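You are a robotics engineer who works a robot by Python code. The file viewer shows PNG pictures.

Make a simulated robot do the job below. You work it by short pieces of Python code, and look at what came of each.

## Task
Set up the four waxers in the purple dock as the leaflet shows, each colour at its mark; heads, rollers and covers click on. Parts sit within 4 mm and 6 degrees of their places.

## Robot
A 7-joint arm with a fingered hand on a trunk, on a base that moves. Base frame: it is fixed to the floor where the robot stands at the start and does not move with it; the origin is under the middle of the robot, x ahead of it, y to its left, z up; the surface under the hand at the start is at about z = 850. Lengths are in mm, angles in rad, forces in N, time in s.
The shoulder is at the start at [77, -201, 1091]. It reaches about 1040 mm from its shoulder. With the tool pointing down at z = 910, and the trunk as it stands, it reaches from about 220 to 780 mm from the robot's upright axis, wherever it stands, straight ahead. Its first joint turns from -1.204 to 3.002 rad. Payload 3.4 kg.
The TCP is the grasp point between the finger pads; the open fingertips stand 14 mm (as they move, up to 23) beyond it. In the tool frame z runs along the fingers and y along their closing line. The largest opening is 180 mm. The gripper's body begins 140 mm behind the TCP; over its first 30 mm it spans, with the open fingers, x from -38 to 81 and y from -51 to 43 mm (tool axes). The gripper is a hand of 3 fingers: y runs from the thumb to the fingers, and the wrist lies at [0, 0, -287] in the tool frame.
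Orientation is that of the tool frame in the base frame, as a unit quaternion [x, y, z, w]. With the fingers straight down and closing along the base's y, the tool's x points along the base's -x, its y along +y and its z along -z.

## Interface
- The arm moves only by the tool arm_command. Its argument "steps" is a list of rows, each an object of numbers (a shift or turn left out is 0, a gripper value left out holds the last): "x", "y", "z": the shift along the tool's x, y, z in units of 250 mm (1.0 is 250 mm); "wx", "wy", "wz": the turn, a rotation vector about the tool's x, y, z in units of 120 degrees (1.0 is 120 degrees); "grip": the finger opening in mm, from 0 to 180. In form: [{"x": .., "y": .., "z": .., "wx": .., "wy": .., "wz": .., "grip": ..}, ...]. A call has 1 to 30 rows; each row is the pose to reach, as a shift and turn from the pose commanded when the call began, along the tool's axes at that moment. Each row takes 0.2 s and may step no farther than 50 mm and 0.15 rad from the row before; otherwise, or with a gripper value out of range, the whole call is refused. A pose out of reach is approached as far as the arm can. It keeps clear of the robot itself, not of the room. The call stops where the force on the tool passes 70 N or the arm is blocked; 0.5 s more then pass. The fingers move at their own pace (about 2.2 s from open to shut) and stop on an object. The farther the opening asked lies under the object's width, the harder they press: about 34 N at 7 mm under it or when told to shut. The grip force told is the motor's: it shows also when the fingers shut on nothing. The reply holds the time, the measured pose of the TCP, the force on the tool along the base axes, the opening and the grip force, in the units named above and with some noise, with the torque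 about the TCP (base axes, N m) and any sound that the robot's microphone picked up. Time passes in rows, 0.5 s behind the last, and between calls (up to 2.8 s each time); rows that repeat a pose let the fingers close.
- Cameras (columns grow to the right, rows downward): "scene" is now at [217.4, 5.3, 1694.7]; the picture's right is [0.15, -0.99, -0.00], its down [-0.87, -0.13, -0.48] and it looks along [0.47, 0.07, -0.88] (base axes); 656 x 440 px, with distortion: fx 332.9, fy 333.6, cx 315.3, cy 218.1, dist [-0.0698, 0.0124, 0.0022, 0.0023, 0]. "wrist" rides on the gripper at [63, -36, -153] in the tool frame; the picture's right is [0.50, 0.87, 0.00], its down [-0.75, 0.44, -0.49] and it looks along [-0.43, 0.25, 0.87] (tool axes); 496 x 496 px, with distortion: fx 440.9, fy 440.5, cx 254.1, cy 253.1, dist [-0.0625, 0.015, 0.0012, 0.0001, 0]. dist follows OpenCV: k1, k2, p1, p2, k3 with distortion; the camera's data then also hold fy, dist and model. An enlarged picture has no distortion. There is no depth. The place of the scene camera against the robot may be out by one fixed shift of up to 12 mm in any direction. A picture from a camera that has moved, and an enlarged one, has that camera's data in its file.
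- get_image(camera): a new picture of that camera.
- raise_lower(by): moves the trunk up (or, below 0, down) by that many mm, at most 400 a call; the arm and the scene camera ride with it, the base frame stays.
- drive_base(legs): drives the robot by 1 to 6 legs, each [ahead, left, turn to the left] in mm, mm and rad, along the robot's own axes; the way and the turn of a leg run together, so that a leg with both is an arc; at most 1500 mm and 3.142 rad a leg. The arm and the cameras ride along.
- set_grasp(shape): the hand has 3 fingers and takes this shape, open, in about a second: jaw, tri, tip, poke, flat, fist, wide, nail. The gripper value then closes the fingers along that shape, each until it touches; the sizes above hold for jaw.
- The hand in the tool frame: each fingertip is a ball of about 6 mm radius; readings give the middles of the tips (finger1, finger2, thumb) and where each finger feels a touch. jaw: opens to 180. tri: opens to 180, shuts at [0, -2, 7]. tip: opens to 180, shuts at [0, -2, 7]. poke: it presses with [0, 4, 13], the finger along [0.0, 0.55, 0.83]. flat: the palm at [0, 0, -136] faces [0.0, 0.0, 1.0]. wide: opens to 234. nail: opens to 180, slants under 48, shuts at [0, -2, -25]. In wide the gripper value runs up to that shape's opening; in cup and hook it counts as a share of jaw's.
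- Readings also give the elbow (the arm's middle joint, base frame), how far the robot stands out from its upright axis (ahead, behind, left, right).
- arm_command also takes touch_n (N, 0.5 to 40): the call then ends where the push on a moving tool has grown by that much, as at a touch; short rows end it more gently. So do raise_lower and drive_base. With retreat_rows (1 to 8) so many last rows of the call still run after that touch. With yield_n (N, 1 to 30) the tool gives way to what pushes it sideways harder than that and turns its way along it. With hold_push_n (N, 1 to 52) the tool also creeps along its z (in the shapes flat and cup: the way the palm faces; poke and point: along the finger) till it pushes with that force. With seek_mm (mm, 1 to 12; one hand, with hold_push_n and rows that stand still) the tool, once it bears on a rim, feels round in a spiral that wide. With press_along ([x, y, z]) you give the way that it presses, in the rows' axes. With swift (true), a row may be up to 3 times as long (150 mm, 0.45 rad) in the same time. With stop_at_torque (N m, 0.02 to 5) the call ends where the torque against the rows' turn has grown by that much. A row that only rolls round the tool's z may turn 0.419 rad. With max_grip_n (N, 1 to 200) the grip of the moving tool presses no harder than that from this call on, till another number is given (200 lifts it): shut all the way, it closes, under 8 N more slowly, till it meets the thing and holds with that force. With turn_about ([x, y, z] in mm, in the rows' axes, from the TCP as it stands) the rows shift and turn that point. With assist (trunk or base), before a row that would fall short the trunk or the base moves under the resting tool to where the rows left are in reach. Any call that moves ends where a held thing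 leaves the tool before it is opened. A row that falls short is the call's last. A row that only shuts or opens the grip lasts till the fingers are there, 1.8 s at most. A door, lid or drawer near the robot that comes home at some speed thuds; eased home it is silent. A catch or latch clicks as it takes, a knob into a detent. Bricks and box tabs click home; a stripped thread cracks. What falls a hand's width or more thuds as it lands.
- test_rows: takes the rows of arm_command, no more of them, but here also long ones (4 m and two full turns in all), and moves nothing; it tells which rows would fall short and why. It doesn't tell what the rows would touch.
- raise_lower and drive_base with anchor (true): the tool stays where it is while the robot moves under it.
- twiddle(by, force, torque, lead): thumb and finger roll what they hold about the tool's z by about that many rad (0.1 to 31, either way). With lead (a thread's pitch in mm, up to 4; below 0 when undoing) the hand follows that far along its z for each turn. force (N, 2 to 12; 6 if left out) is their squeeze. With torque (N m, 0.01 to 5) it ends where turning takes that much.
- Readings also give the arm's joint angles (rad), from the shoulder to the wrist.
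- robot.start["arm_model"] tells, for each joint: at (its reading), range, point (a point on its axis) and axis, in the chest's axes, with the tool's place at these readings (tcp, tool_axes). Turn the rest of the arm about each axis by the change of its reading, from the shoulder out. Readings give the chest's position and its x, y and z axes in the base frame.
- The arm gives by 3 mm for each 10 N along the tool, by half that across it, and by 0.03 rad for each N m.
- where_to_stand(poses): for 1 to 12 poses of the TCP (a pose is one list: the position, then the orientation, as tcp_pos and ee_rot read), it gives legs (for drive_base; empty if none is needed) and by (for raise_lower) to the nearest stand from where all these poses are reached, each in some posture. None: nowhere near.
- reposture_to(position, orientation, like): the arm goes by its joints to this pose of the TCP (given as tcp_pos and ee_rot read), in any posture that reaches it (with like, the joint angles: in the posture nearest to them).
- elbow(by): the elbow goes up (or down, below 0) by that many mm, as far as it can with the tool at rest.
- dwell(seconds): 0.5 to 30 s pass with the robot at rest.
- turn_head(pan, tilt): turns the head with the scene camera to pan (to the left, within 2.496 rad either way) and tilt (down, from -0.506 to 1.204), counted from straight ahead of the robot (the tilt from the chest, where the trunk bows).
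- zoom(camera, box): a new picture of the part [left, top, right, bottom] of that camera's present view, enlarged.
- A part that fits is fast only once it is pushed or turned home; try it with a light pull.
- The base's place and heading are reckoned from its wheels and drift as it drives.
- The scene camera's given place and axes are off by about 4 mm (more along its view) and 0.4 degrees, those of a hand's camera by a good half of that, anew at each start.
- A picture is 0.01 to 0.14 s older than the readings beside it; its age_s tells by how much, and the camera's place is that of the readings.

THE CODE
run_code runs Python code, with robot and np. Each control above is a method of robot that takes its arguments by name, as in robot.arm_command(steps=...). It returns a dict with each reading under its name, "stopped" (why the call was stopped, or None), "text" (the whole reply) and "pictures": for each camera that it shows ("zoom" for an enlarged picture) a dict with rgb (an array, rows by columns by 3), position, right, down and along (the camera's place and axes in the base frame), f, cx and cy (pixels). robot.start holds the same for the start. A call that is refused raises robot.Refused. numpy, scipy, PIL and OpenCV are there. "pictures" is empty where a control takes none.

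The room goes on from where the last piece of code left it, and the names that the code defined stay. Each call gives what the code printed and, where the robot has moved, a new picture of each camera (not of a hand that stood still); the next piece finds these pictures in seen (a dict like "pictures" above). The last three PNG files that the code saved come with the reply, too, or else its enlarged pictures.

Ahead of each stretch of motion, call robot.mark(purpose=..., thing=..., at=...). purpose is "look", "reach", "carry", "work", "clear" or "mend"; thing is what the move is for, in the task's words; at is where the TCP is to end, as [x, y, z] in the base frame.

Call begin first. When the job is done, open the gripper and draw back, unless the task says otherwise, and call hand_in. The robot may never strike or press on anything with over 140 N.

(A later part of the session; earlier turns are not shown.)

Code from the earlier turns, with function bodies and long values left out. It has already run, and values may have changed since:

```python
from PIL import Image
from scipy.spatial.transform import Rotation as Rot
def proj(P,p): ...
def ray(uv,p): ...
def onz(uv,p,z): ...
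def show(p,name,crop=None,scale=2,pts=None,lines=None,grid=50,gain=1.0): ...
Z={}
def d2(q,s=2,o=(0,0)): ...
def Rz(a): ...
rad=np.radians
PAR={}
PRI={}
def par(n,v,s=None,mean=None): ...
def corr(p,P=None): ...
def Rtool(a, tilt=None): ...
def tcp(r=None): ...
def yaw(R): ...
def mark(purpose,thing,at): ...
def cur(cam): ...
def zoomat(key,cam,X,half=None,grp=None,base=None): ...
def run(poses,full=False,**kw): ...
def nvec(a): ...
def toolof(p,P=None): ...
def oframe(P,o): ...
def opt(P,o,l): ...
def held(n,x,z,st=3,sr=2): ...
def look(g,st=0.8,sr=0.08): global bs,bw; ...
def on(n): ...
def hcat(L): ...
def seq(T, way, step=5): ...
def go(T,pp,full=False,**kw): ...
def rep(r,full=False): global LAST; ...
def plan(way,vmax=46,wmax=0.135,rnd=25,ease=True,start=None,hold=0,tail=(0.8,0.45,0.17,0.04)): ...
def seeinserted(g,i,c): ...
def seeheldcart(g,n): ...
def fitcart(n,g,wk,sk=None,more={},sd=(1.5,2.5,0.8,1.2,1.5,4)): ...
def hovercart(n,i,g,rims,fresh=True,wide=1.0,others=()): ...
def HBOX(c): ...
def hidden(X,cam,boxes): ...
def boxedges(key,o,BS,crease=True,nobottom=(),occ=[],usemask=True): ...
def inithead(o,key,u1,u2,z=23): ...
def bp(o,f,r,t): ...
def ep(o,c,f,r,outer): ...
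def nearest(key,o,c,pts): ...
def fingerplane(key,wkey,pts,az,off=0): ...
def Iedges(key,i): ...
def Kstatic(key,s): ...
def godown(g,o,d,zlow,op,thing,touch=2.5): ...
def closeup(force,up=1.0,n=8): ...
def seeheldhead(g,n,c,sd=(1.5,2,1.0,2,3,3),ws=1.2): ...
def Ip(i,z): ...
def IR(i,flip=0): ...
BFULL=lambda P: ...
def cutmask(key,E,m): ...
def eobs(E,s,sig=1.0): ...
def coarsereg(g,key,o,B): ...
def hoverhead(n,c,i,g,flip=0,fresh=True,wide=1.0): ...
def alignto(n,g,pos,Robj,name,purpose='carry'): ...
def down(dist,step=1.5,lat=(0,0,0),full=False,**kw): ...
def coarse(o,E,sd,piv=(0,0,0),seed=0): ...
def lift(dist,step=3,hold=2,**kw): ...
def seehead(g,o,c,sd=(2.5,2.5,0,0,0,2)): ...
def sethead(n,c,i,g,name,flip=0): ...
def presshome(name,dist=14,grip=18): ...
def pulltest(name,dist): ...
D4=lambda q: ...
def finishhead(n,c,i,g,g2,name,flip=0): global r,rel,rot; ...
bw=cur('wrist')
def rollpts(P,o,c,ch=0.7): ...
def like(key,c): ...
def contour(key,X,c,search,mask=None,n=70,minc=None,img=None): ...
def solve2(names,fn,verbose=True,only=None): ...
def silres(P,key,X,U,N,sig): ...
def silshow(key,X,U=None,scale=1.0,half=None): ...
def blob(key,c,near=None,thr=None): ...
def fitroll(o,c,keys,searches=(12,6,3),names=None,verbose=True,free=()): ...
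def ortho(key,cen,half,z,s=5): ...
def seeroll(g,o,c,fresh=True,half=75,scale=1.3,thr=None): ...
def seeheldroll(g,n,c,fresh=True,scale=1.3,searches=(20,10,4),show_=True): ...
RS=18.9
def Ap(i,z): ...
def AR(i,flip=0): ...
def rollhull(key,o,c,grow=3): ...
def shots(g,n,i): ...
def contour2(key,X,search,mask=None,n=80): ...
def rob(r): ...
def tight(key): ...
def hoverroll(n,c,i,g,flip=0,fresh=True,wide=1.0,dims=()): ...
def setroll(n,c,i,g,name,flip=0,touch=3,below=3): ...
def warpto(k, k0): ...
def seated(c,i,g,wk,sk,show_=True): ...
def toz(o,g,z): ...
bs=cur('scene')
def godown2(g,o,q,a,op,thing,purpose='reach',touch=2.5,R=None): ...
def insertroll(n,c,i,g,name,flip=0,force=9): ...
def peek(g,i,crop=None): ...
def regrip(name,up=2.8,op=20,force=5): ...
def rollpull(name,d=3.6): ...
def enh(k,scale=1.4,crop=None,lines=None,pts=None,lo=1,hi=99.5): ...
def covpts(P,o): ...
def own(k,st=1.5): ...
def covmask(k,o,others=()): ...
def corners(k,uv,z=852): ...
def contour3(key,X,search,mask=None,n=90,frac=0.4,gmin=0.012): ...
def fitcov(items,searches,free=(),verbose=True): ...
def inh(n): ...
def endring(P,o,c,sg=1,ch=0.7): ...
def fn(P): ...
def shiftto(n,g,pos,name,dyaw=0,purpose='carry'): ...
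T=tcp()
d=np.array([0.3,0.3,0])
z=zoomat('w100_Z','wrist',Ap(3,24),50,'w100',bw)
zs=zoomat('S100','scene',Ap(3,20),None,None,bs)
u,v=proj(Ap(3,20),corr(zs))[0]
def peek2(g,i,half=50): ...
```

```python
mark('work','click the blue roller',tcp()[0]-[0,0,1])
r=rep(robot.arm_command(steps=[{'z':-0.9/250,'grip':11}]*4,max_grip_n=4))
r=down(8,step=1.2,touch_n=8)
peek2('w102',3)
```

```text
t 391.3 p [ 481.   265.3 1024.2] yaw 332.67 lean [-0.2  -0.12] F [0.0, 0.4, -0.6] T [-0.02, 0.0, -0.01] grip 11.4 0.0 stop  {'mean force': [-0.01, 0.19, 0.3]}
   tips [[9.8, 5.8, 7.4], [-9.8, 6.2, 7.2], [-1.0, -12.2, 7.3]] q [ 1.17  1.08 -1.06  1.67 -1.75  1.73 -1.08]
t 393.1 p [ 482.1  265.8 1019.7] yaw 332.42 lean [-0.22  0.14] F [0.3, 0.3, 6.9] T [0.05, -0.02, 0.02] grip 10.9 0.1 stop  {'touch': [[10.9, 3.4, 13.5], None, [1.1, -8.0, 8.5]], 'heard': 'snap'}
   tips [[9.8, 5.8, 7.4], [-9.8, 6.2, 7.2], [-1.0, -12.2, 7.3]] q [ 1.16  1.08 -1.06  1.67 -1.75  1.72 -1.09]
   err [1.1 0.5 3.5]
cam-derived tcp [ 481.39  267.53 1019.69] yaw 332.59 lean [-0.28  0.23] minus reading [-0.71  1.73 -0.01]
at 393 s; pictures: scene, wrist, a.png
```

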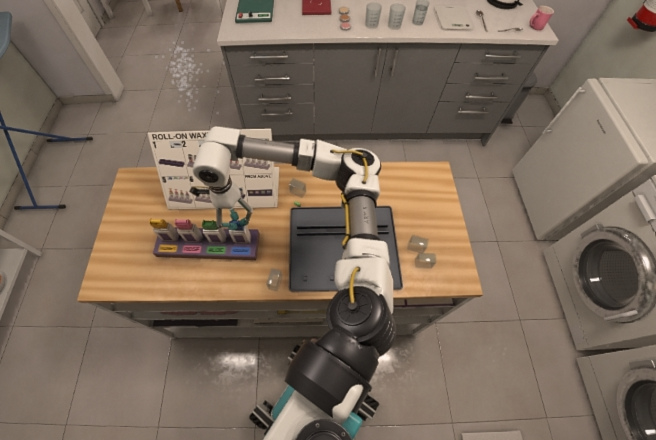

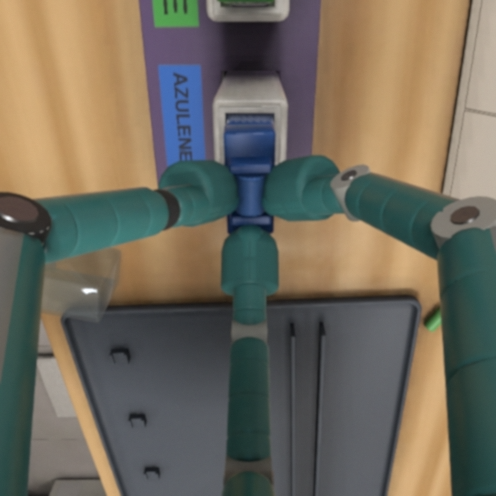

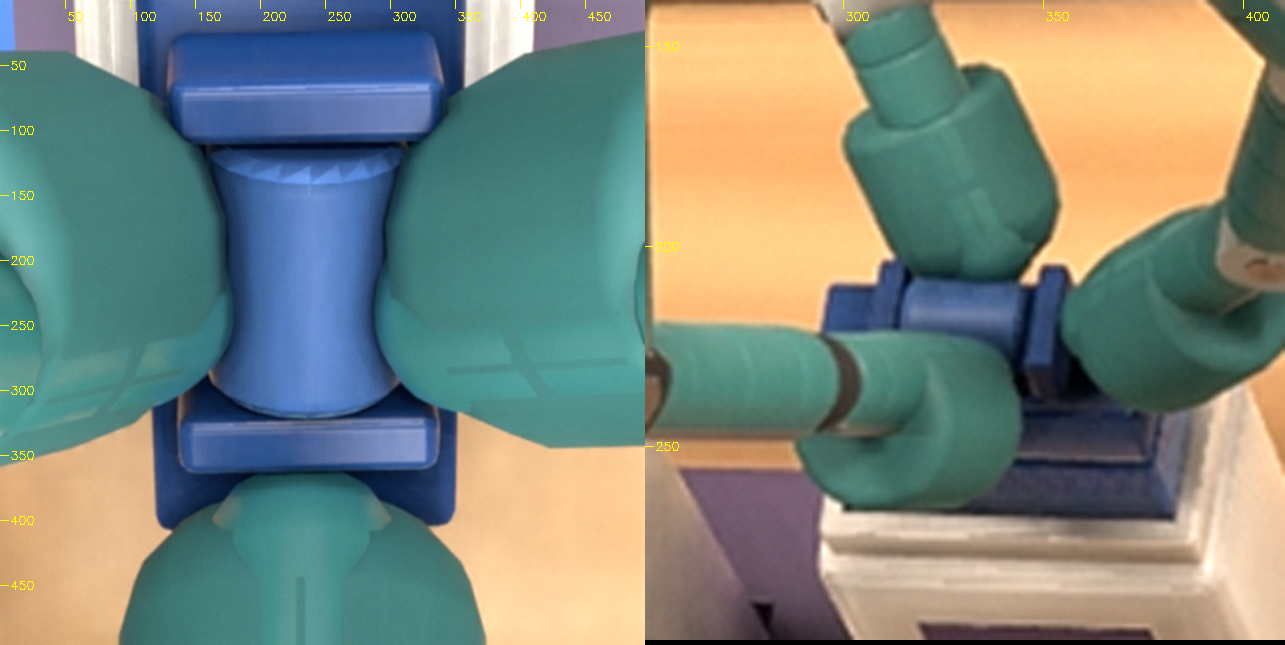

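```python
mark('work','light pull on the blue roller',tcp()[0]+[0,0,4])
r=rep(robot.arm_command(steps=[{'grip':19},{'grip':19},{'z':-2.5/250,'grip':19},{'z':-4.6/250,'grip':19}]+[{'z':-4.6/250,'grip':10}]*4,max_grip_n=4))
if not r.get('heard'): r=rollpull('blue roller',2.8)
peek2('w103',3)
```

```text
t 396.8 p [ 480.7  266.  1020.5] yaw 332.52 lean [-0.22  0.14] F [0.4, -0.8, 0.8] T [0.0, -0.02, -0.02] grip 11.0 3.8 stop  {'mean force': [0.09, -0.28, 0.83], 'touch': [[6.6, 2.2, 9.4], [-3.6, 1.8, 8.1], [1.9, -7.0, 8.9]]}
   tips [[9.3, 6.6, 7.1], [-8.1, 5.3, 7.0], [0.0, -11.3, 7.1]] q [ 1.16  1.08 -1.06  1.68 -1.75  1.72 -1.08]
t 398.9 p [ 482.   265.6 1024.7] yaw 332.42 lean [-0.22  0.14] F [0.3, 0.0, -0.2] T [-0.02, 0.03, -0.03] grip 9.0 0.7 stop  {'mean force': [0.05, -0.02, 0.58], 'touch': [[6.0, 0.9, 10.7], None, [2.2, -7.5, 11.3]]}
   tips [[8.1, 5.5, 7.1], [-8.1, 4.1, 7.5], [0.4, -10.8, 7.2]] q [ 1.16  1.09 -1.06  1.68 -1.75  1.73 -1.08]
cam-derived tcp [ 480.18  266.32 1022.19] yaw 332.47 lean [-0.45  0.23] minus reading [-1.82  0.72 -2.51]
at 399 s; pictures: scene, wrist, a.png
```

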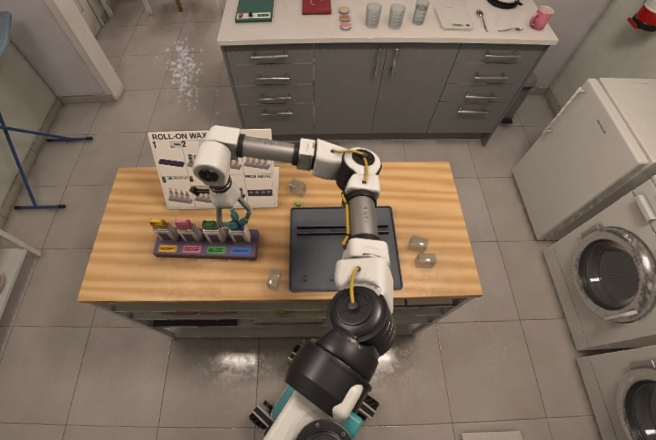

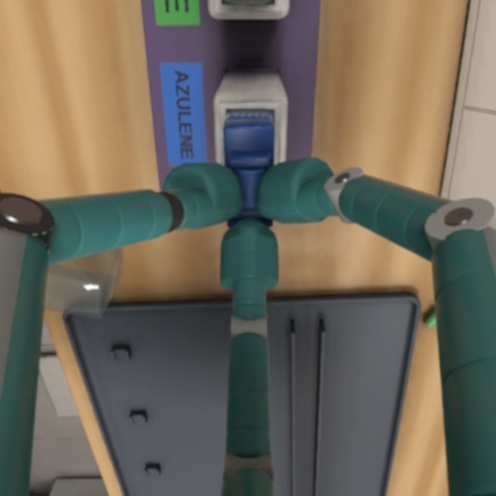

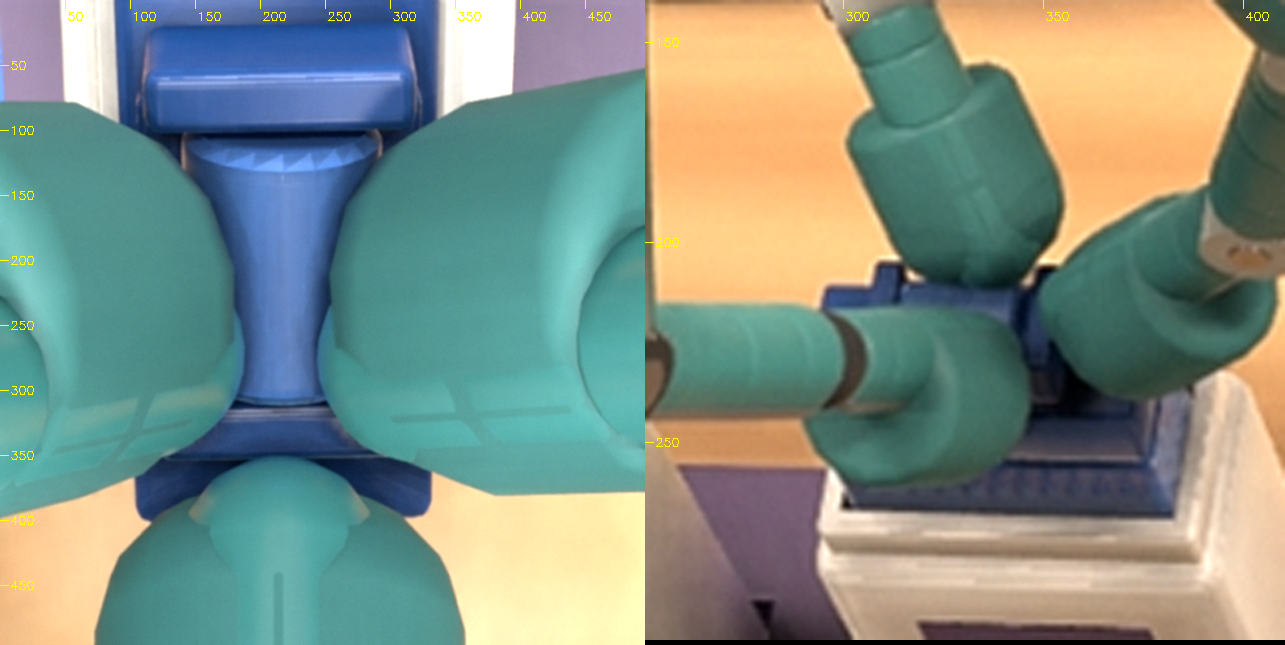

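```python
show(Z['S64_h'],'a.png',crop=(220,40,490,310),scale=4,gain=1.3,grid=20)
T=toolof(Z['w64'])
def onplane(k,uv,T,az):
    c=corr(Z[k]); v=ray(uv,c); n=np.cross(nvec(az),[0,0,1.]); t=((T[0]-c['position'])@n)/(v@n); X=c['position']+v*t[:,None]-T[0]; return np.c_[X@nvec(az),X[:,2]]
print(onplane('S64_h',[(372,225),(408,185),(453,131),(392,226),(400,212),(420,190),(464,137),(440,168)],T,354.13-60))
bs=cur('scene'); z=zoomat('S104','scene',(700,160,920),70,None,bs); show(z,'b.png',scale=1.6)
print([k for k in PAR if k.lower().startswith('l')])
```

```text
[[ 37.94 -18.98]
 [ 52.6   18.23]
 [ 68.5   67.01]
 [ 54.6  -29.12]
 [ 55.96 -13.68]
 [ 64.02   6.82]
 [ 79.27  55.63]
 [ 71.86  26.78]]
['lx0', 'lx1', 'lw', 'Ly', 'Lp', 'Lg', 'Lb']
at 399 s; pictures: a.png, b.png
```

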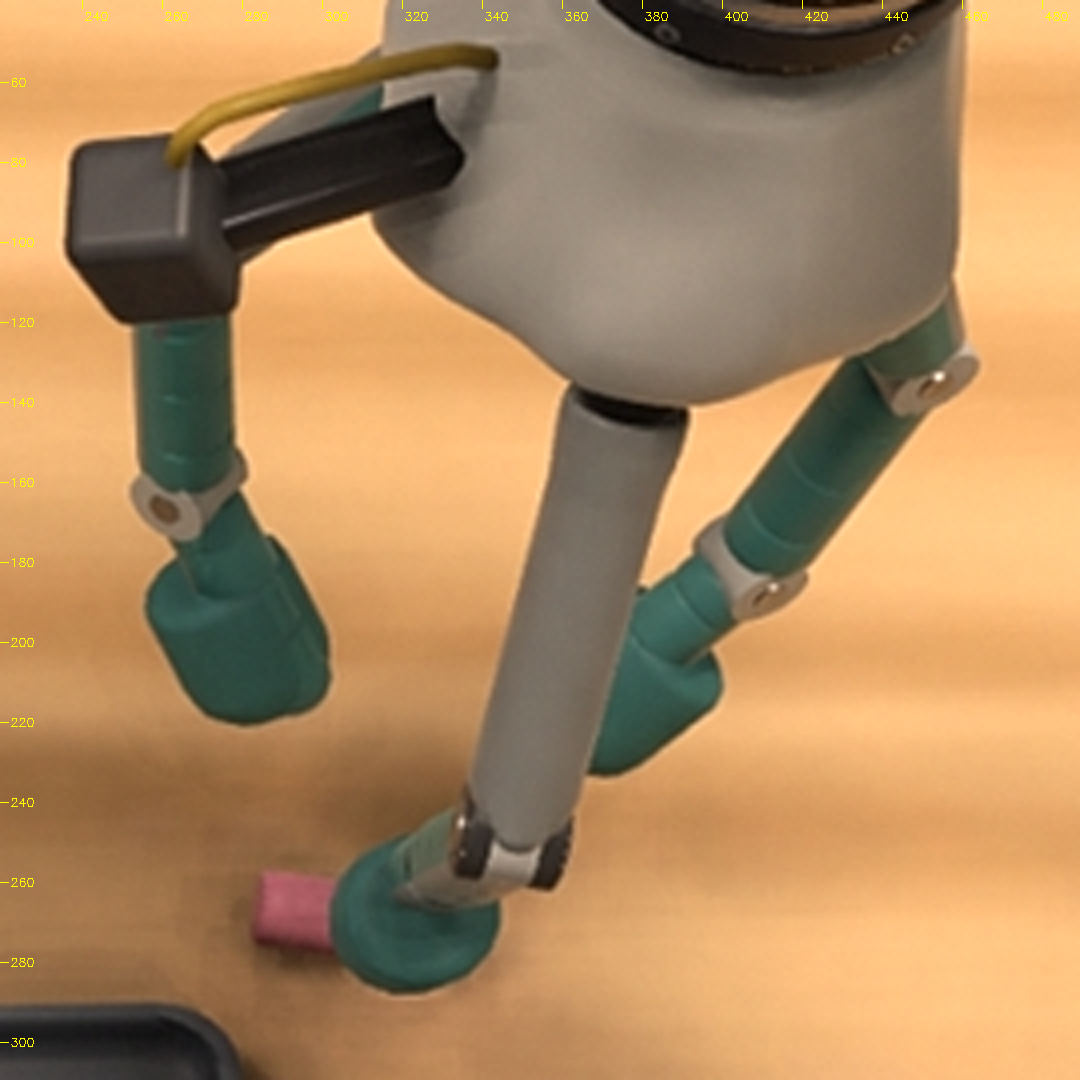

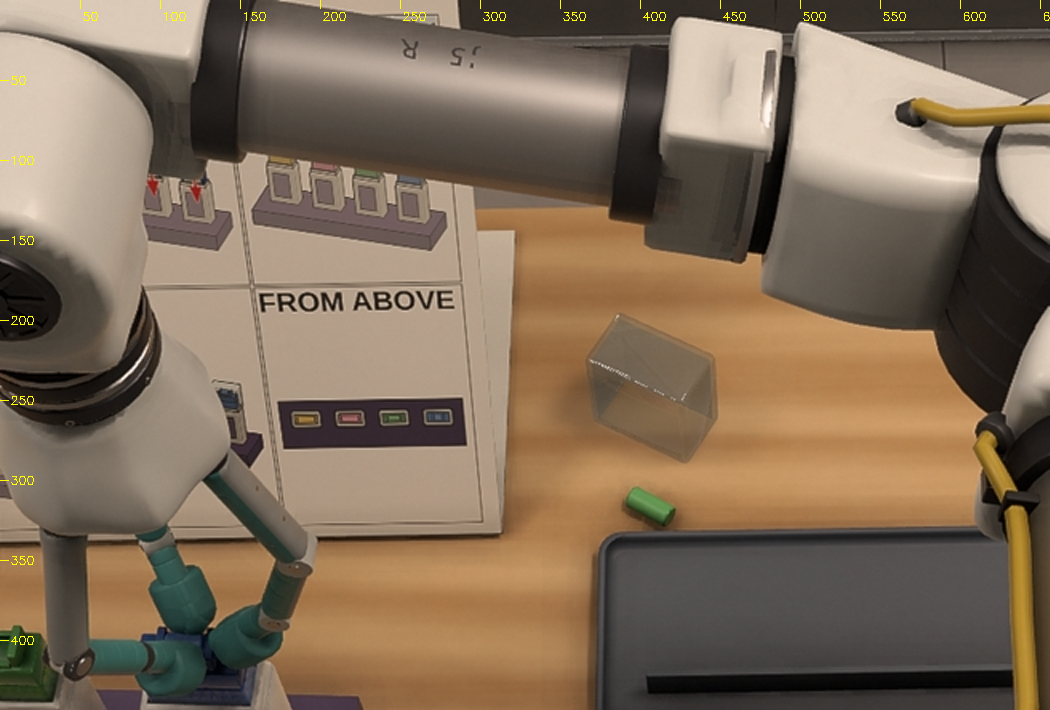

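```python
for g in ('w64','w93'):
    T=toolof(Z[g]); y=yaw(T[1])
    if g=='w64': print(onplane(g,[(143,196),(0,212),(200,190)],T,y+180),onplane(g,[(376,180),(490,218)],T,y+60))
    else: print(onplane(g,[(151,199),(8,211)],T,y+180),onplane(g,[(369,183),(479,220)],T,y+60))
c=corr(Z['S104']); P_=onz(d2([(500,535),(515,231)],1.6),c,852); print('base sheet',P_)
e=(P_[1]-P_[0]); e/=np.linalg.norm(e); n=np.cross(e,[0,0,1.]); v=ray(d2([(478,250),(458,5)],1.6),c); X=c['position']+v*(((P_[0]-c['position'])@n)/(v@n))[:,None]; print('edge',X)
show(Z['w64'],'a.png',scale=2,grid=25)
```

```text
[[38.91 22.51]
 [64.28 62.74]
 [22.02 -4.16]] [[46.4  18.29]
 [62.03 63.77]]
[[36.34 21.59]
 [63.47 60.58]] [[44.13 17.62]
 [60.29 62.14]]
base sheet [[636.17 175.12 852.  ]
 [827.87 191.96 852.  ]]
edge [[ 717.05  182.23  983.51]
 [ 776.4   187.44 1087.3 ]]
at 399 s; pictures: a.png
```

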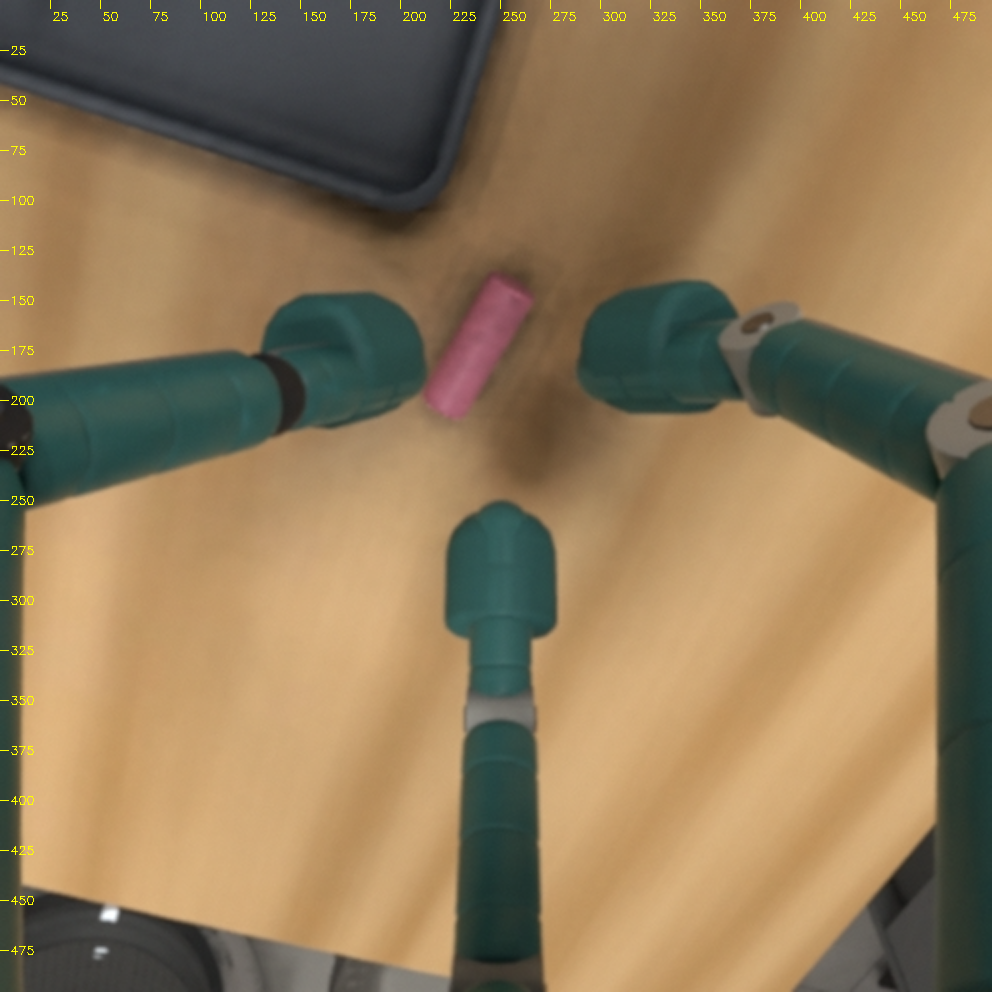

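```python
def fingerpts(r0,az):
    # (radius, height, ball radius) in the hand
    d=r0-23; segs=[((r0,-7),(43+0.85*d,20),6.2),((43+0.85*d,20),(63+0.4*d,62),7.5),((63+0.4*d,62),(35,140),8.5)]
    A=[(a[0]+(b[0]-a[0])*t,a[1]+(b[1]-a[1])*t,rr) for a,b,rr in segs for t in np.linspace(0,1,9)]
    B=[(r0+5+5*t,-1+7*t,11.5) for t in (0,.5,1)]
    f=lambda L:(np.array([[q[0]*np.cos(rad(az)),q[0]*np.sin(rad(az)),q[1]] for q in L]),np.array([q[2] for q in L]))
    return f(A),f(B)
def dcover(X,o='V1'):
    p,R=oframe(PAR,o); q=np.abs((X-p-[0,0,PAR['vH']/2])@R)-np.array([PAR['vT'],PAR['vW'],PAR['vH']])/2+2
    return np.linalg.norm(np.maximum(q,0),axis=1)+np.minimum(q.max(1),0)-2
_ys=np.arange(40,112.1,1.5); RIM=np.r_[np.c_[637-(_ys-110)*0.088,_ys,np.full(len(_ys),859)],[[626.3+10.5*np.cos(t),111+10.5*np.sin(t),859] for t in np.linspace(0.09,1.66,12)]]
drim=lambda X:np.linalg.norm(X[:,None]-RIM[None],axis=2).min(1)-3
def dleaf(X):
    a=np.array([636.2,175.1,852]); u=np.array([776.4,187.4,1087.3])-a; u/=np.linalg.norm(u); w=np.array([-0.087,0.996,0]); q=X-a
    s=np.clip(q@u,0,300); t=np.maximum(q@w,0); return np.linalg.norm(q-s[:,None]*u-t[:,None]*w,axis=1)
Rc=np.array([657,101.4,858.]); AX=62.35
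def pose2(skew,lean,off,r0,gap):
    az3=AX+skew; u=nvec(az3); c=nvec(az3+90)      # c points to the tray side
    Rl=Rot.from_rotvec(-rad(lean)*c).as_matrix()    # lean>0 raises the third finger
    tray=Rc+off*nvec(AX)+(12+gap)*nvec(AX+90)+[0,0,1.3]
    b=Rl@np.array([r0*np.cos(rad(az3+120)),r0*np.sin(rad(az3+120)),-7]); p=tray-b; out=[]
    X=[[],[]];RR=[[],[]]
    for a in (az3,az3+120,az3-120):
        for j,(x,rr) in enumerate(fingerpts(r0,a)): X[j].append(x@Rl.T+p); RR[j].append(rr)
    X=[np.concatenate(x) for x in X]; RR=[np.concatenate(x) for x in RR]
    other=X[0][54]-Rc
    return p,Rl,[(dcover(X[0])-RR[0]).min(),(dcover(X[1])-RR[1]).min(),(drim(X[0])-RR[0]).min(),(drim(X[1])-RR[1]).min(),(dleaf(X[0])-RR[0]).min(),-other@nvec(AX+90)-12,other@nvec(AX)]
print('skew lean off | cover, cover bulb, rim, rim bulb, leaflet, other gap, other along')
for lean in (0,15,25,35):
    for skew in (0,-8,-16):
        for off in (4,7): print(skew,lean,off,np.round(pose2(skew,lean,off,16.5,1.5)[2],1))
```

```text
skew lean off | cover, cover bulb, rim, rim bulb, leaflet, other gap, other along
0 0 4 [-2.9 -3.2 -1.  -6.5  7.7  3.1  4. ]
0 0 7 [-5.9 -3.4  0.3 -5.3  6.3  3.1  7. ]
-8 0 4 [ 3.7 -0.6 -0.9 -6.4 16.5  2.8  0. ]
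-8 0 7 [ 0.8 -1.8  0.5 -5.2 14.5  2.8  3. ]
-16 0 4 [ 5.5  3.7 -0.8 -6.3 25.2  2.  -3.9]
-16 0 7 [ 6.1  1.9  0.7 -5.  23.3  2.  -0.9]
0 15 4 [ 1.9 -2.4 -2.  -7.6 24.5  3.1  4. ]
0 15 7 [-0.3 -3.2 -1.  -6.5 21.7  3.1  7. ]
-8 15 4 [ 6.8  1.5 -2.  -7.7 29.2  2.8  0. ]
-8 15 7 [ 5.  -0.1 -1.  -6.6 26.5  2.8  3. ]
-16 15 4 [11.   5.7 -2.  -7.6 34.9  2.  -3.9]
-16 15 7 [ 9.5  4.2 -0.9 -6.4 32.3  2.  -0.9]
0 25 4 [ 3.6 -1.6 -2.9 -8.5 39.   3.1  4. ]
0 25 7 [ 1.5 -2.8 -1.9 -7.4 36.3  3.1  7. ]
-8 25 4 [ 7.9  2.6 -3.  -8.6 42.9  2.8  0. ]
-8 25 7 [ 6.3  1.  -2.1 -7.5 40.3  2.8  3. ]
-16 25 4 [11.7  6.3 -3.1 -8.7 47.3  2.  -3.9]
-16 25 7 [10.4  5.  -2.1 -7.5 44.6  2.  -0.9]
0 35 4 [ 4.5 -0.7 -4.  -9.4 46.4  3.1  4. ]
0 35 7 [ 2.9 -2.3 -2.9 -8.4 43.8  3.1  7. ]
-8 35 4 [ 8.7  3.3 -4.1 -9.6 49.8  2.8  0. ]
-8 35 7 [ 7.2  1.8 -3.1 -8.5 47.2  2.8  3. ]
-16 35 4 [11.9  6.7 -4.2 -9.7 53.3  2.  -3.9]
-16 35 7 [10.9  5.4 -3.3 -8.5 50.8  2.  -0.9]
at 399 s; pictures: none, as the robot has not moved
```

```python
pg,_,cl=pose2(-16,0,6.5,17.5,1.0); print(pg,np.round(cl,1))
p0,R0=tcp(); mark('clear','the blue roller',p0+[0,0,30])
r=rep(robot.arm_command(steps=[{'grip':23}]))
p0,R0=tcp(); mark('reach','green roller',pg)
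pp=plan([(p0+[0,0,32],None,23),((590,140,1045),342,23),((pg[0],pg[1],985),346.35,23),((pg[0],pg[1],915),346.35,23)],rnd=40)
print(len(pp)); r=run(pp)
PAR['Rg_z']=6; seeroll('w105','Rg','g',half=70); toz('Rg','w105',6)
z=zoomat('S105','scene',tcp()[0],None,None,bs); show(z,'b.png',scale=1.5)
```

```text
[665.51 109.06 866.3 ] [ 4.7  0.7  0.7 -4.9 24.5  4.1 -1.9]
t 400.1 p [ 481.8  265.7 1024.2] yaw 332.52 lean [-0.22  0.14] F [-0.6, -0.2, -0.7] T [0.0, -0.02, 0.02] grip 23.5 0.0 stop  {'mean force': [-0.11, -0.21, 0.57]}
   tips [[16.0, 9.8, 6.9], [-14.8, 9.7, 6.7], [-1.2, -16.8, 7.3]] q [ 1.16  1.09 -1.06  1.68 -1.75  1.73 -1.08]
12
t 403.0 p [666.3 106.4 915.4] yaw 346.51 lean [ 0.28 -0.36] F [0.4, 0.5, -0.9] T [-0.02, 0.0, 0.01] grip 23.6 0.1 stop  
   tips [[16.0, 9.8, 6.9], [-14.8, 9.7, 6.7], [-1.2, -16.8, 7.3]] q [ 0.9   1.38 -1.09  1.36 -1.66  1.37 -1.9 ]
   err [ 0.79 -2.66  0.4 ] [-0.36 -0.28  0.16]
cam-derived tcp [665.28 108.17 914.9 ] yaw 346.62 lean [ 0.13 -0.21] minus reading [-1.02  1.77 -0.5 ]
n 26 rms 1.04 Rg_x=656.84(264.39) Rg_y=107.33(503.90) Rg_z=4.83(1.50) Rg_a=152.30(43.16)
[656.78 107.73 858.03]
at 403 s; pictures: scene, wrist, a.png, b.png
```

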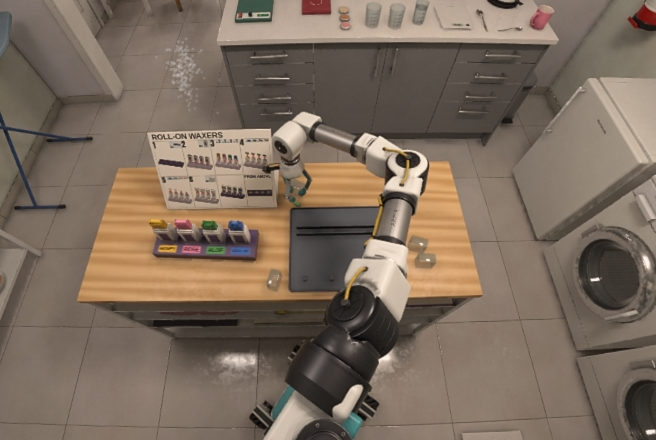

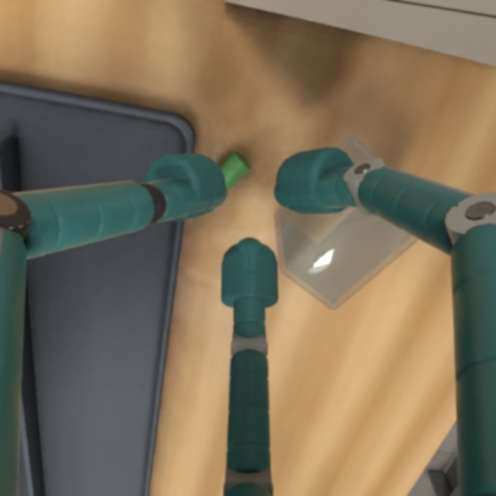

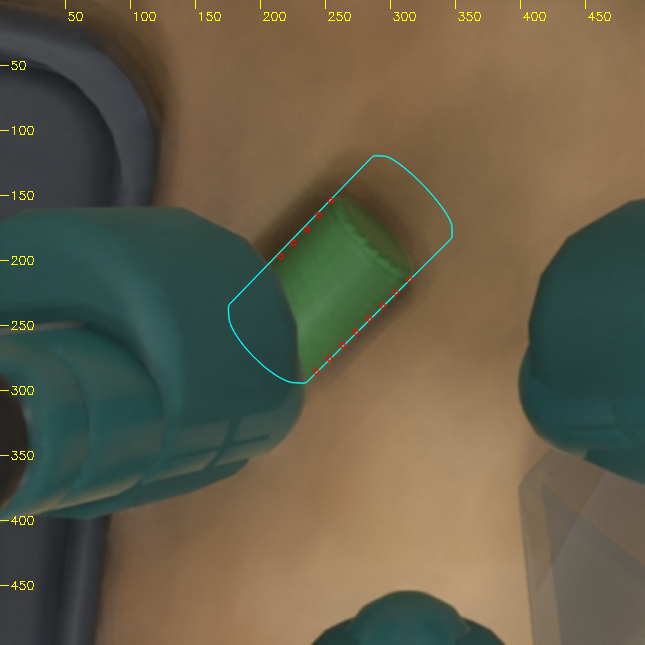

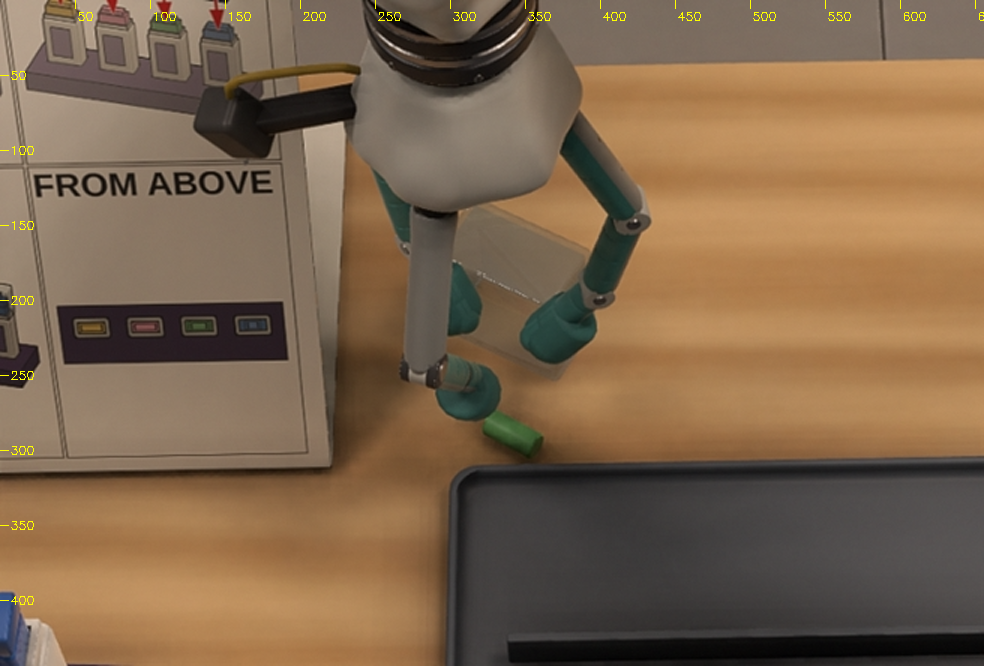

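```python
PAR.update(Rg_x=654.0,Rg_y=102.2,Rg_a=152.35,Rg_z=6); PRI['Rg_z']=(6,0.1); PRI['Rg_a']=(152.35,0.5); PAR['rLg']=23.8
C=fitroll('Rg','g',['w105_R'],searches=(10,6,4))
zoomat('w105_V','wrist',(690,100,880),110,'w105',bw); v0={k:PAR[k] for k in on('V1')}
C2=fitcov([('V1','w105_V',())],(12,6,4)); print(v0)
im=silshow('w105_V',covpts(PAR,'V1'),C2['V1','w105_V'][0],1.3)
sh=np.array([PAR['Rg_x']-657,PAR['Rg_y']-101.4,0]); print('shift',sh)
uv=proj(RIM+sh,corr(Z['w105_R'])); im2=show(Z['w105_R'],None,scale=1.3,lines=list(zip(uv[:-1],uv[1:])),pts=C['w105_R'][0],gain=1.4)
Image.fromarray(hcat([im,im2])).save('a.png')
```

```text
n 40 rms 0.90 Rg_x=654.00(0.05) Rg_y=102.20(0.07) Rg_z=6.00(0.10) Rg_a=152.35(0.23)
n 51 rms 0.60 V1_x=710.58(0.06) V1_y=105.50(0.06) V1_a=156.17(0.14)
{'V1_x': 712.0099240266143, 'V1_y': 103.78163711799264, 'V1_a': 155.61478828341657}
shift [-3.   0.8  0. ]
at 403 s; pictures: a.png
```

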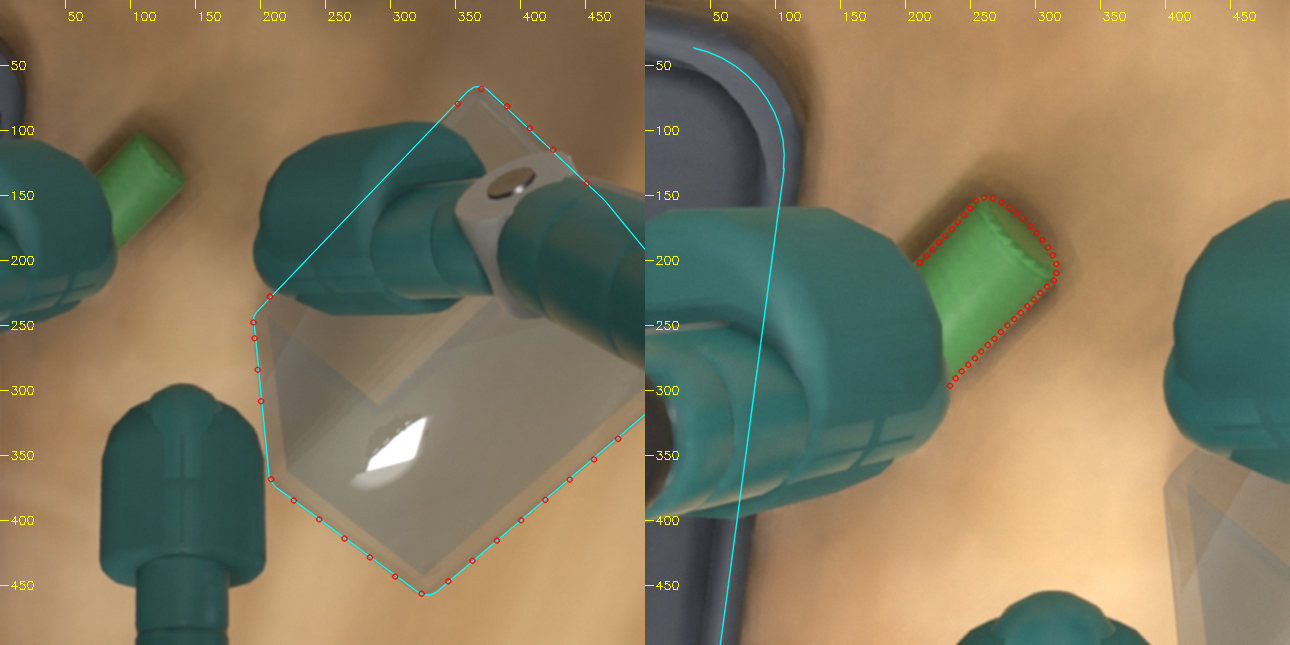

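```python
q=pose2(-16,0,6.5,17.5,0.6)[0]+sh; q[2]=862
T=toolof(Z['w105']); Rn=Rtool(346.35); mark('reach','green roller',q+[0,0,3])
pp=seq(T,[(np.r_[q[:2],T[0][2]-12],Rn,4,23),(q+[0,0,16],Rn,5,23),(q,Rn,2,23)])
r=go(T,pp,touch_n=2.2)
look('w106'); z=zoomat('w106_R','wrist',tcp()[0]-[0,0,7],80,'w106',bw); zs=zoomat('S106','scene',tcp()[0],None,None,bs); u,v=proj(tcp()[0],corr(zs))[0]
Image.fromarray(hcat([show(z,None,scale=1.3,gain=1.5),show(zs,None,scale=4,crop=(u-80,v-80,u+80,v+80),gain=1.4)])).save('a.png')
```

```text
t 407.1 p [663.1 111.1 865.5] yaw 346.03 lean [ 0.21 -0.27] F [0.9, 1.2, 0.0] T [0.01, -0.02, -0.02] grip 23.8 0.1 stop stopped in row 17: the force on the tool changed by as much as was asked; the commanded pose now lies on the r {'touch': [None, None, [-4.4, -27.8, 5.2]]}
   tips [[16.0, 9.8, 6.9], [-14.8, 9.7, 6.7], [0.5, -17.9, 7.3]] q [ 0.84  1.34 -1.11  1.31 -1.67  1.28 -1.9 ]
   err [-0.78  3.2   3.  ]
cam-derived tcp [662.67 109.89 864.31] yaw 346.14 lean [ 0.12 -0.14] minus reading [-0.43 -1.21 -1.19]
at 407 s; pictures: scene, wrist, a.png
```

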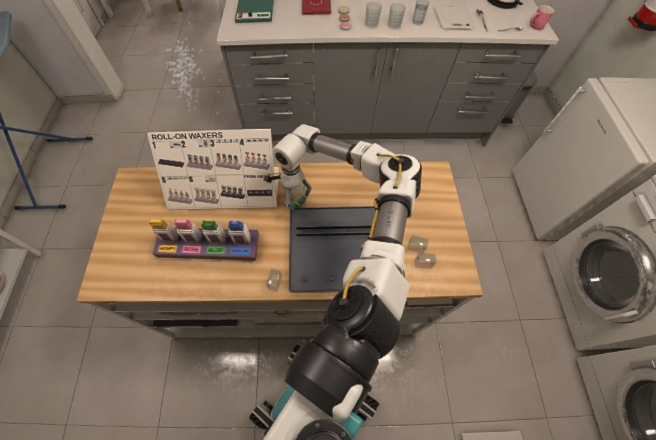

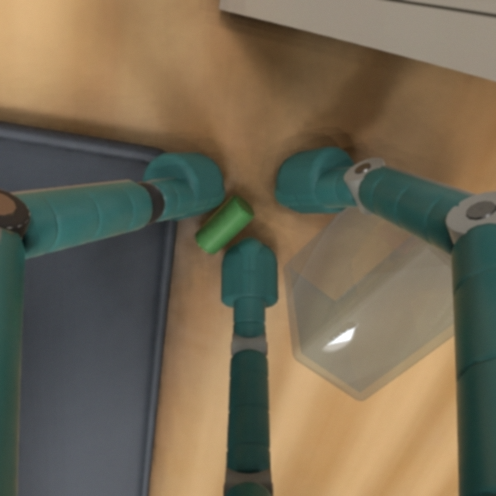

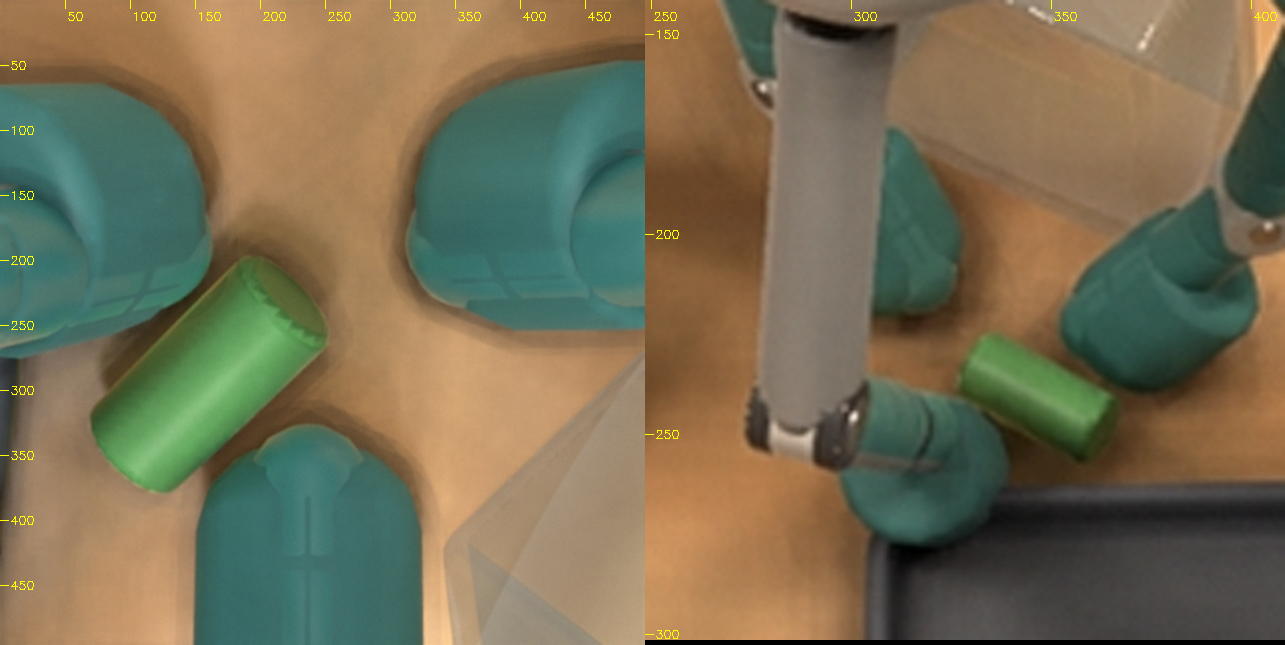

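```python
PAR['Rg_z']=6; PRI['Rg_z']=(5,1.0); PRI['Rg_a']=(152.35,5); PAR['Rg_x']=655; PAR['Rg_y']=101
B=onz(blob('w106_R','g'),corr(Z['w106_R']),857).mean(0); PAR['Rg_x'],PAR['Rg_y']=B[:2]
C=fitroll('Rg','g',['w106_R'],searches=(14,8,4))
T=toolof(Z['w106']); p,R=oframe(PAR,'Rg'); u=nvec(PAR['Rg_a']-90); c=nvec(PAR['Rg_a'])
for rr in (17.5,15,13,11):
    print(rr,[np.round([(b-p)@u,(b-p)@c,(b-p)[2]],1) for b in [T[0]+rr*nvec(yaw(T[1])+a)-[0,0,7] for a in (180,-60,60)]])
```

```text
n 69 rms 0.73 Rg_x=654.06(0.05) Rg_y=101.35(0.21) Rg_z=3.74(0.43) Rg_a=152.68(0.19)
17.5 [array([ 7.5, 13.3,  1.5]), array([ -1.2, -15.8,   1.5]), array([28.3, -8.7,  1.5])]
15 [array([ 8.1, 10.9,  1.5]), array([  0.7, -14.1,   1.5]), array([25.9, -8. ,  1.5])]
13 [array([8.5, 8.9, 1.5]), array([  2.1, -12.7,   1.5]), array([24. , -7.4,  1.5])]
11 [array([9. , 7. , 1.5]), array([  3.6, -11.3,   1.5]), array([22.1, -6.9,  1.5])]
at 407 s; pictures: none, as the robot has not moved
```

```python
T=tcp(); q=T[0]+[0,0,1.2]-1.2*nvec(50)
r=go(T,[(T[0]+[0,0,1.0],T[1],18)]+[(q,T[1],10)]*5,max_grip_n=6)
e=Rz(rad(240))@[11,0,0]; held('Q5',e[0],-8,4,4); par('Q5_y',e[1],4); par('Q5_a',150+8,8)
look('w107'); z=zoomat('w107_G','wrist',opt(PAR,'Q5@w107',[0,0,0]),55,'w107',bw); zs=zoomat('S107','scene',tcp()[0],None,None,bs); u,v=proj(tcp()[0],corr(zs))[0]
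Image.fromarray(hcat([silshow('w107_G',rollpts(PAR,'Q5@w107','g'),None,1.3),show(zs,None,scale=4,crop=(u-80,v-80,u+80,v+80),gain=1.4)])).save('a.png')
```

```text
t 408.6 p [662.8 108.4 864.6] yaw 346.03 lean [ 0.21 -0.27] F [-0.8, 0.0, 0.2] T [-0.05, -0.02, 0.03] grip 14.2 3.8 stop  {'mean force': [0.12, -0.35, 0.47], 'touch': [[0.8, 1.5, 5.6], [-7.8, 1.9, 8.2], [-1.3, -8.1, 8.5]]}
   tips [[5.8, 3.6, 4.9], [-9.1, 6.3, 5.6], [-0.1, -11.5, 6.0]] q [ 0.84  1.34 -1.11  1.31 -1.67  1.28 -1.9 ]
   err [ 0.47 -1.78 -2.1 ]
cam-derived tcp [662.35 110.65 865.57] yaw 346.03 lean [ 0.01 -0.22] minus reading [-0.45  2.25  0.97]
at 409 s; pictures: scene, wrist, a.png
```

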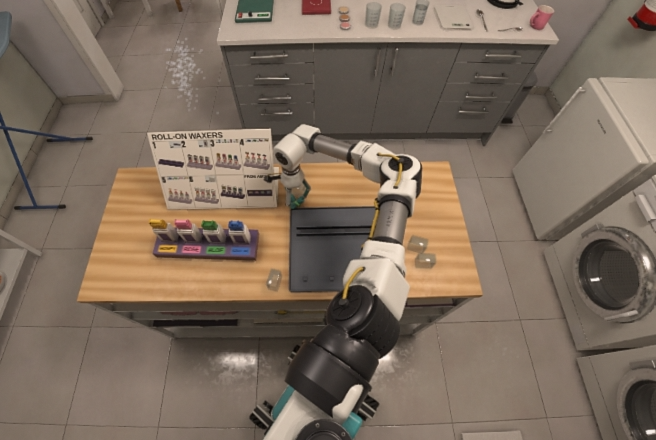

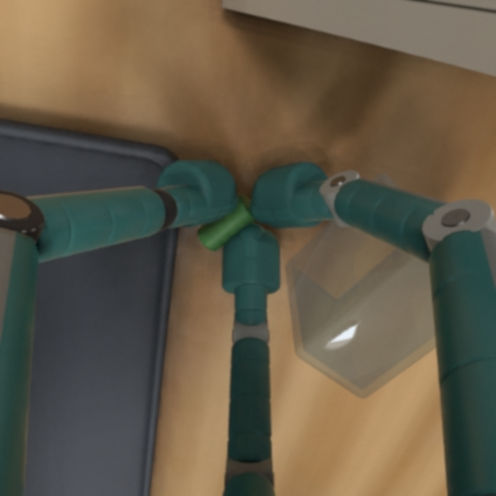

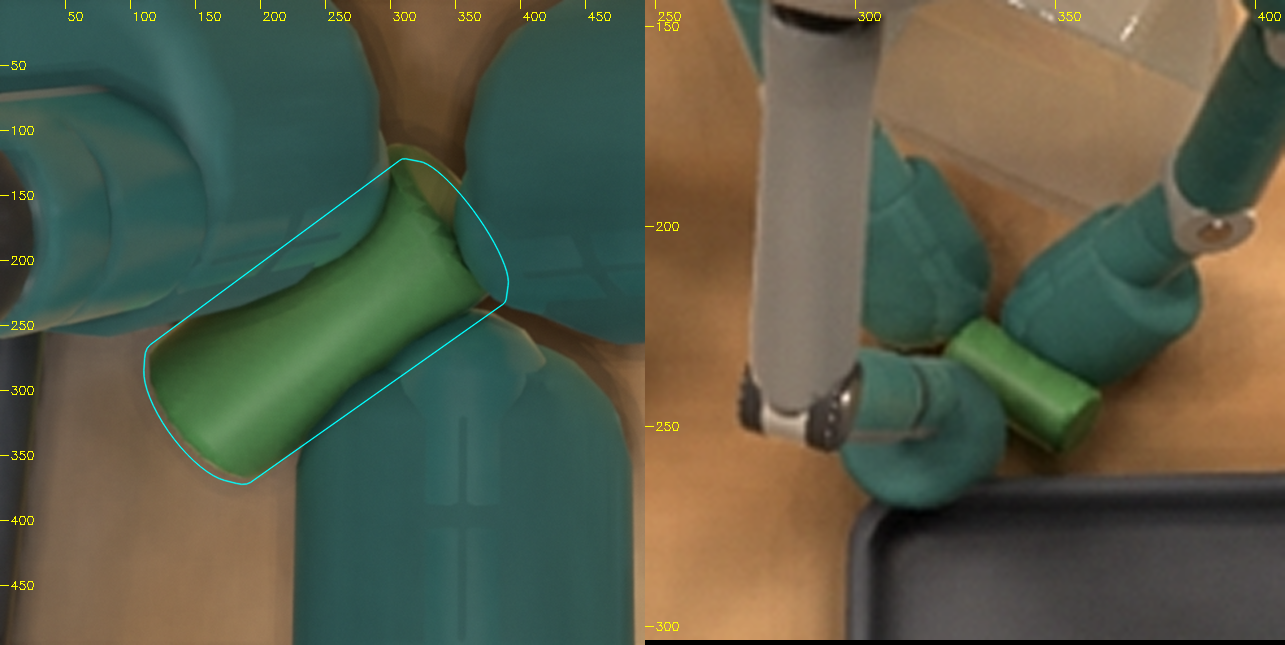

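```python
def fitheld(n,c,g,searches=(10,6,4),zsd=1.0):
    k=g+'_G'; o=n+'@'+g; nm=on(n); a=PAR[n+'_a']
    for s in searches:
        C=contour(k,rollpts(PAR,o,c),c,s,tight(k),n=110); PRI[n+'_z']=(-8,zsd); PRI[n+'_rx']=(0,5); PRI[n+'_ry']=(0,5)
        solve2(nm,lambda P:np.r_[silres(P,k,rollpts(P,o,c),*C,1.5),(Rz(-rad(P[n+'_a']))@[P[n+'_rx'],P[n+'_ry'],0])[1]/0.05],verbose=s==searches[-1])
    Image.fromarray(silshow(k,rollpts(PAR,o,c),C[0],1.3)).save('a.png')
fitheld('Q5','g','w107')
mark('carry','green roller',Ap(2,RS+11))
T=tcp(); r=go(T,seq(T,[(T[0]+[0,0,4],None,2),(T[0]+[0,0,16],None,4)]))
look('w108'); zoomat('w108_G','wrist',opt(PAR,'Q5@w108',[0,0,0]),55,'w108',bw); fitheld('Q5','g','w108')
```

```text
n 31 rms 0.35 Q5_x=-5.52(0.12) Q5_y=-8.98(0.26) Q5_z=-8.24(0.57) Q5_a=160.13(1.11) Q5_rx=2.82(1.82) Q5_ry=-1.02(0.62)
t 409.9 p [660.9 109.2 882.2] yaw 346.03 lean [ 0.21 -0.27] F [1.2, -0.1, -0.2] T [-0.03, 0.02, -0.01] grip 14.2 4.5 stop  {'touch': [[-0.1, 2.3, 4.8], [-8.2, 0.3, 8.2], [-1.4, -8.3, 8.4]]}
   tips [[5.8, 3.6, 4.9], [-8.5, 5.0, 5.8], [-0.1, -11.5, 6.0]] q [ 0.85  1.36 -1.1   1.34 -1.67  1.31 -1.89]
   err [-1.9  0.8  1.6]
cam-derived tcp [662.38 107.41 882.31] yaw 346.05 lean [ 0.2  -0.19] minus reading [ 1.48 -1.79  0.11]
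n 33 rms 0.80 Q5_x=-6.32(0.10) Q5_y=-8.96(0.30) Q5_z=-8.97(0.61) Q5_a=160.17(0.53) Q5_rx=4.70(0.76) Q5_ry=-1.69(0.29)
at 410 s; pictures: scene, wrist, a.png
```

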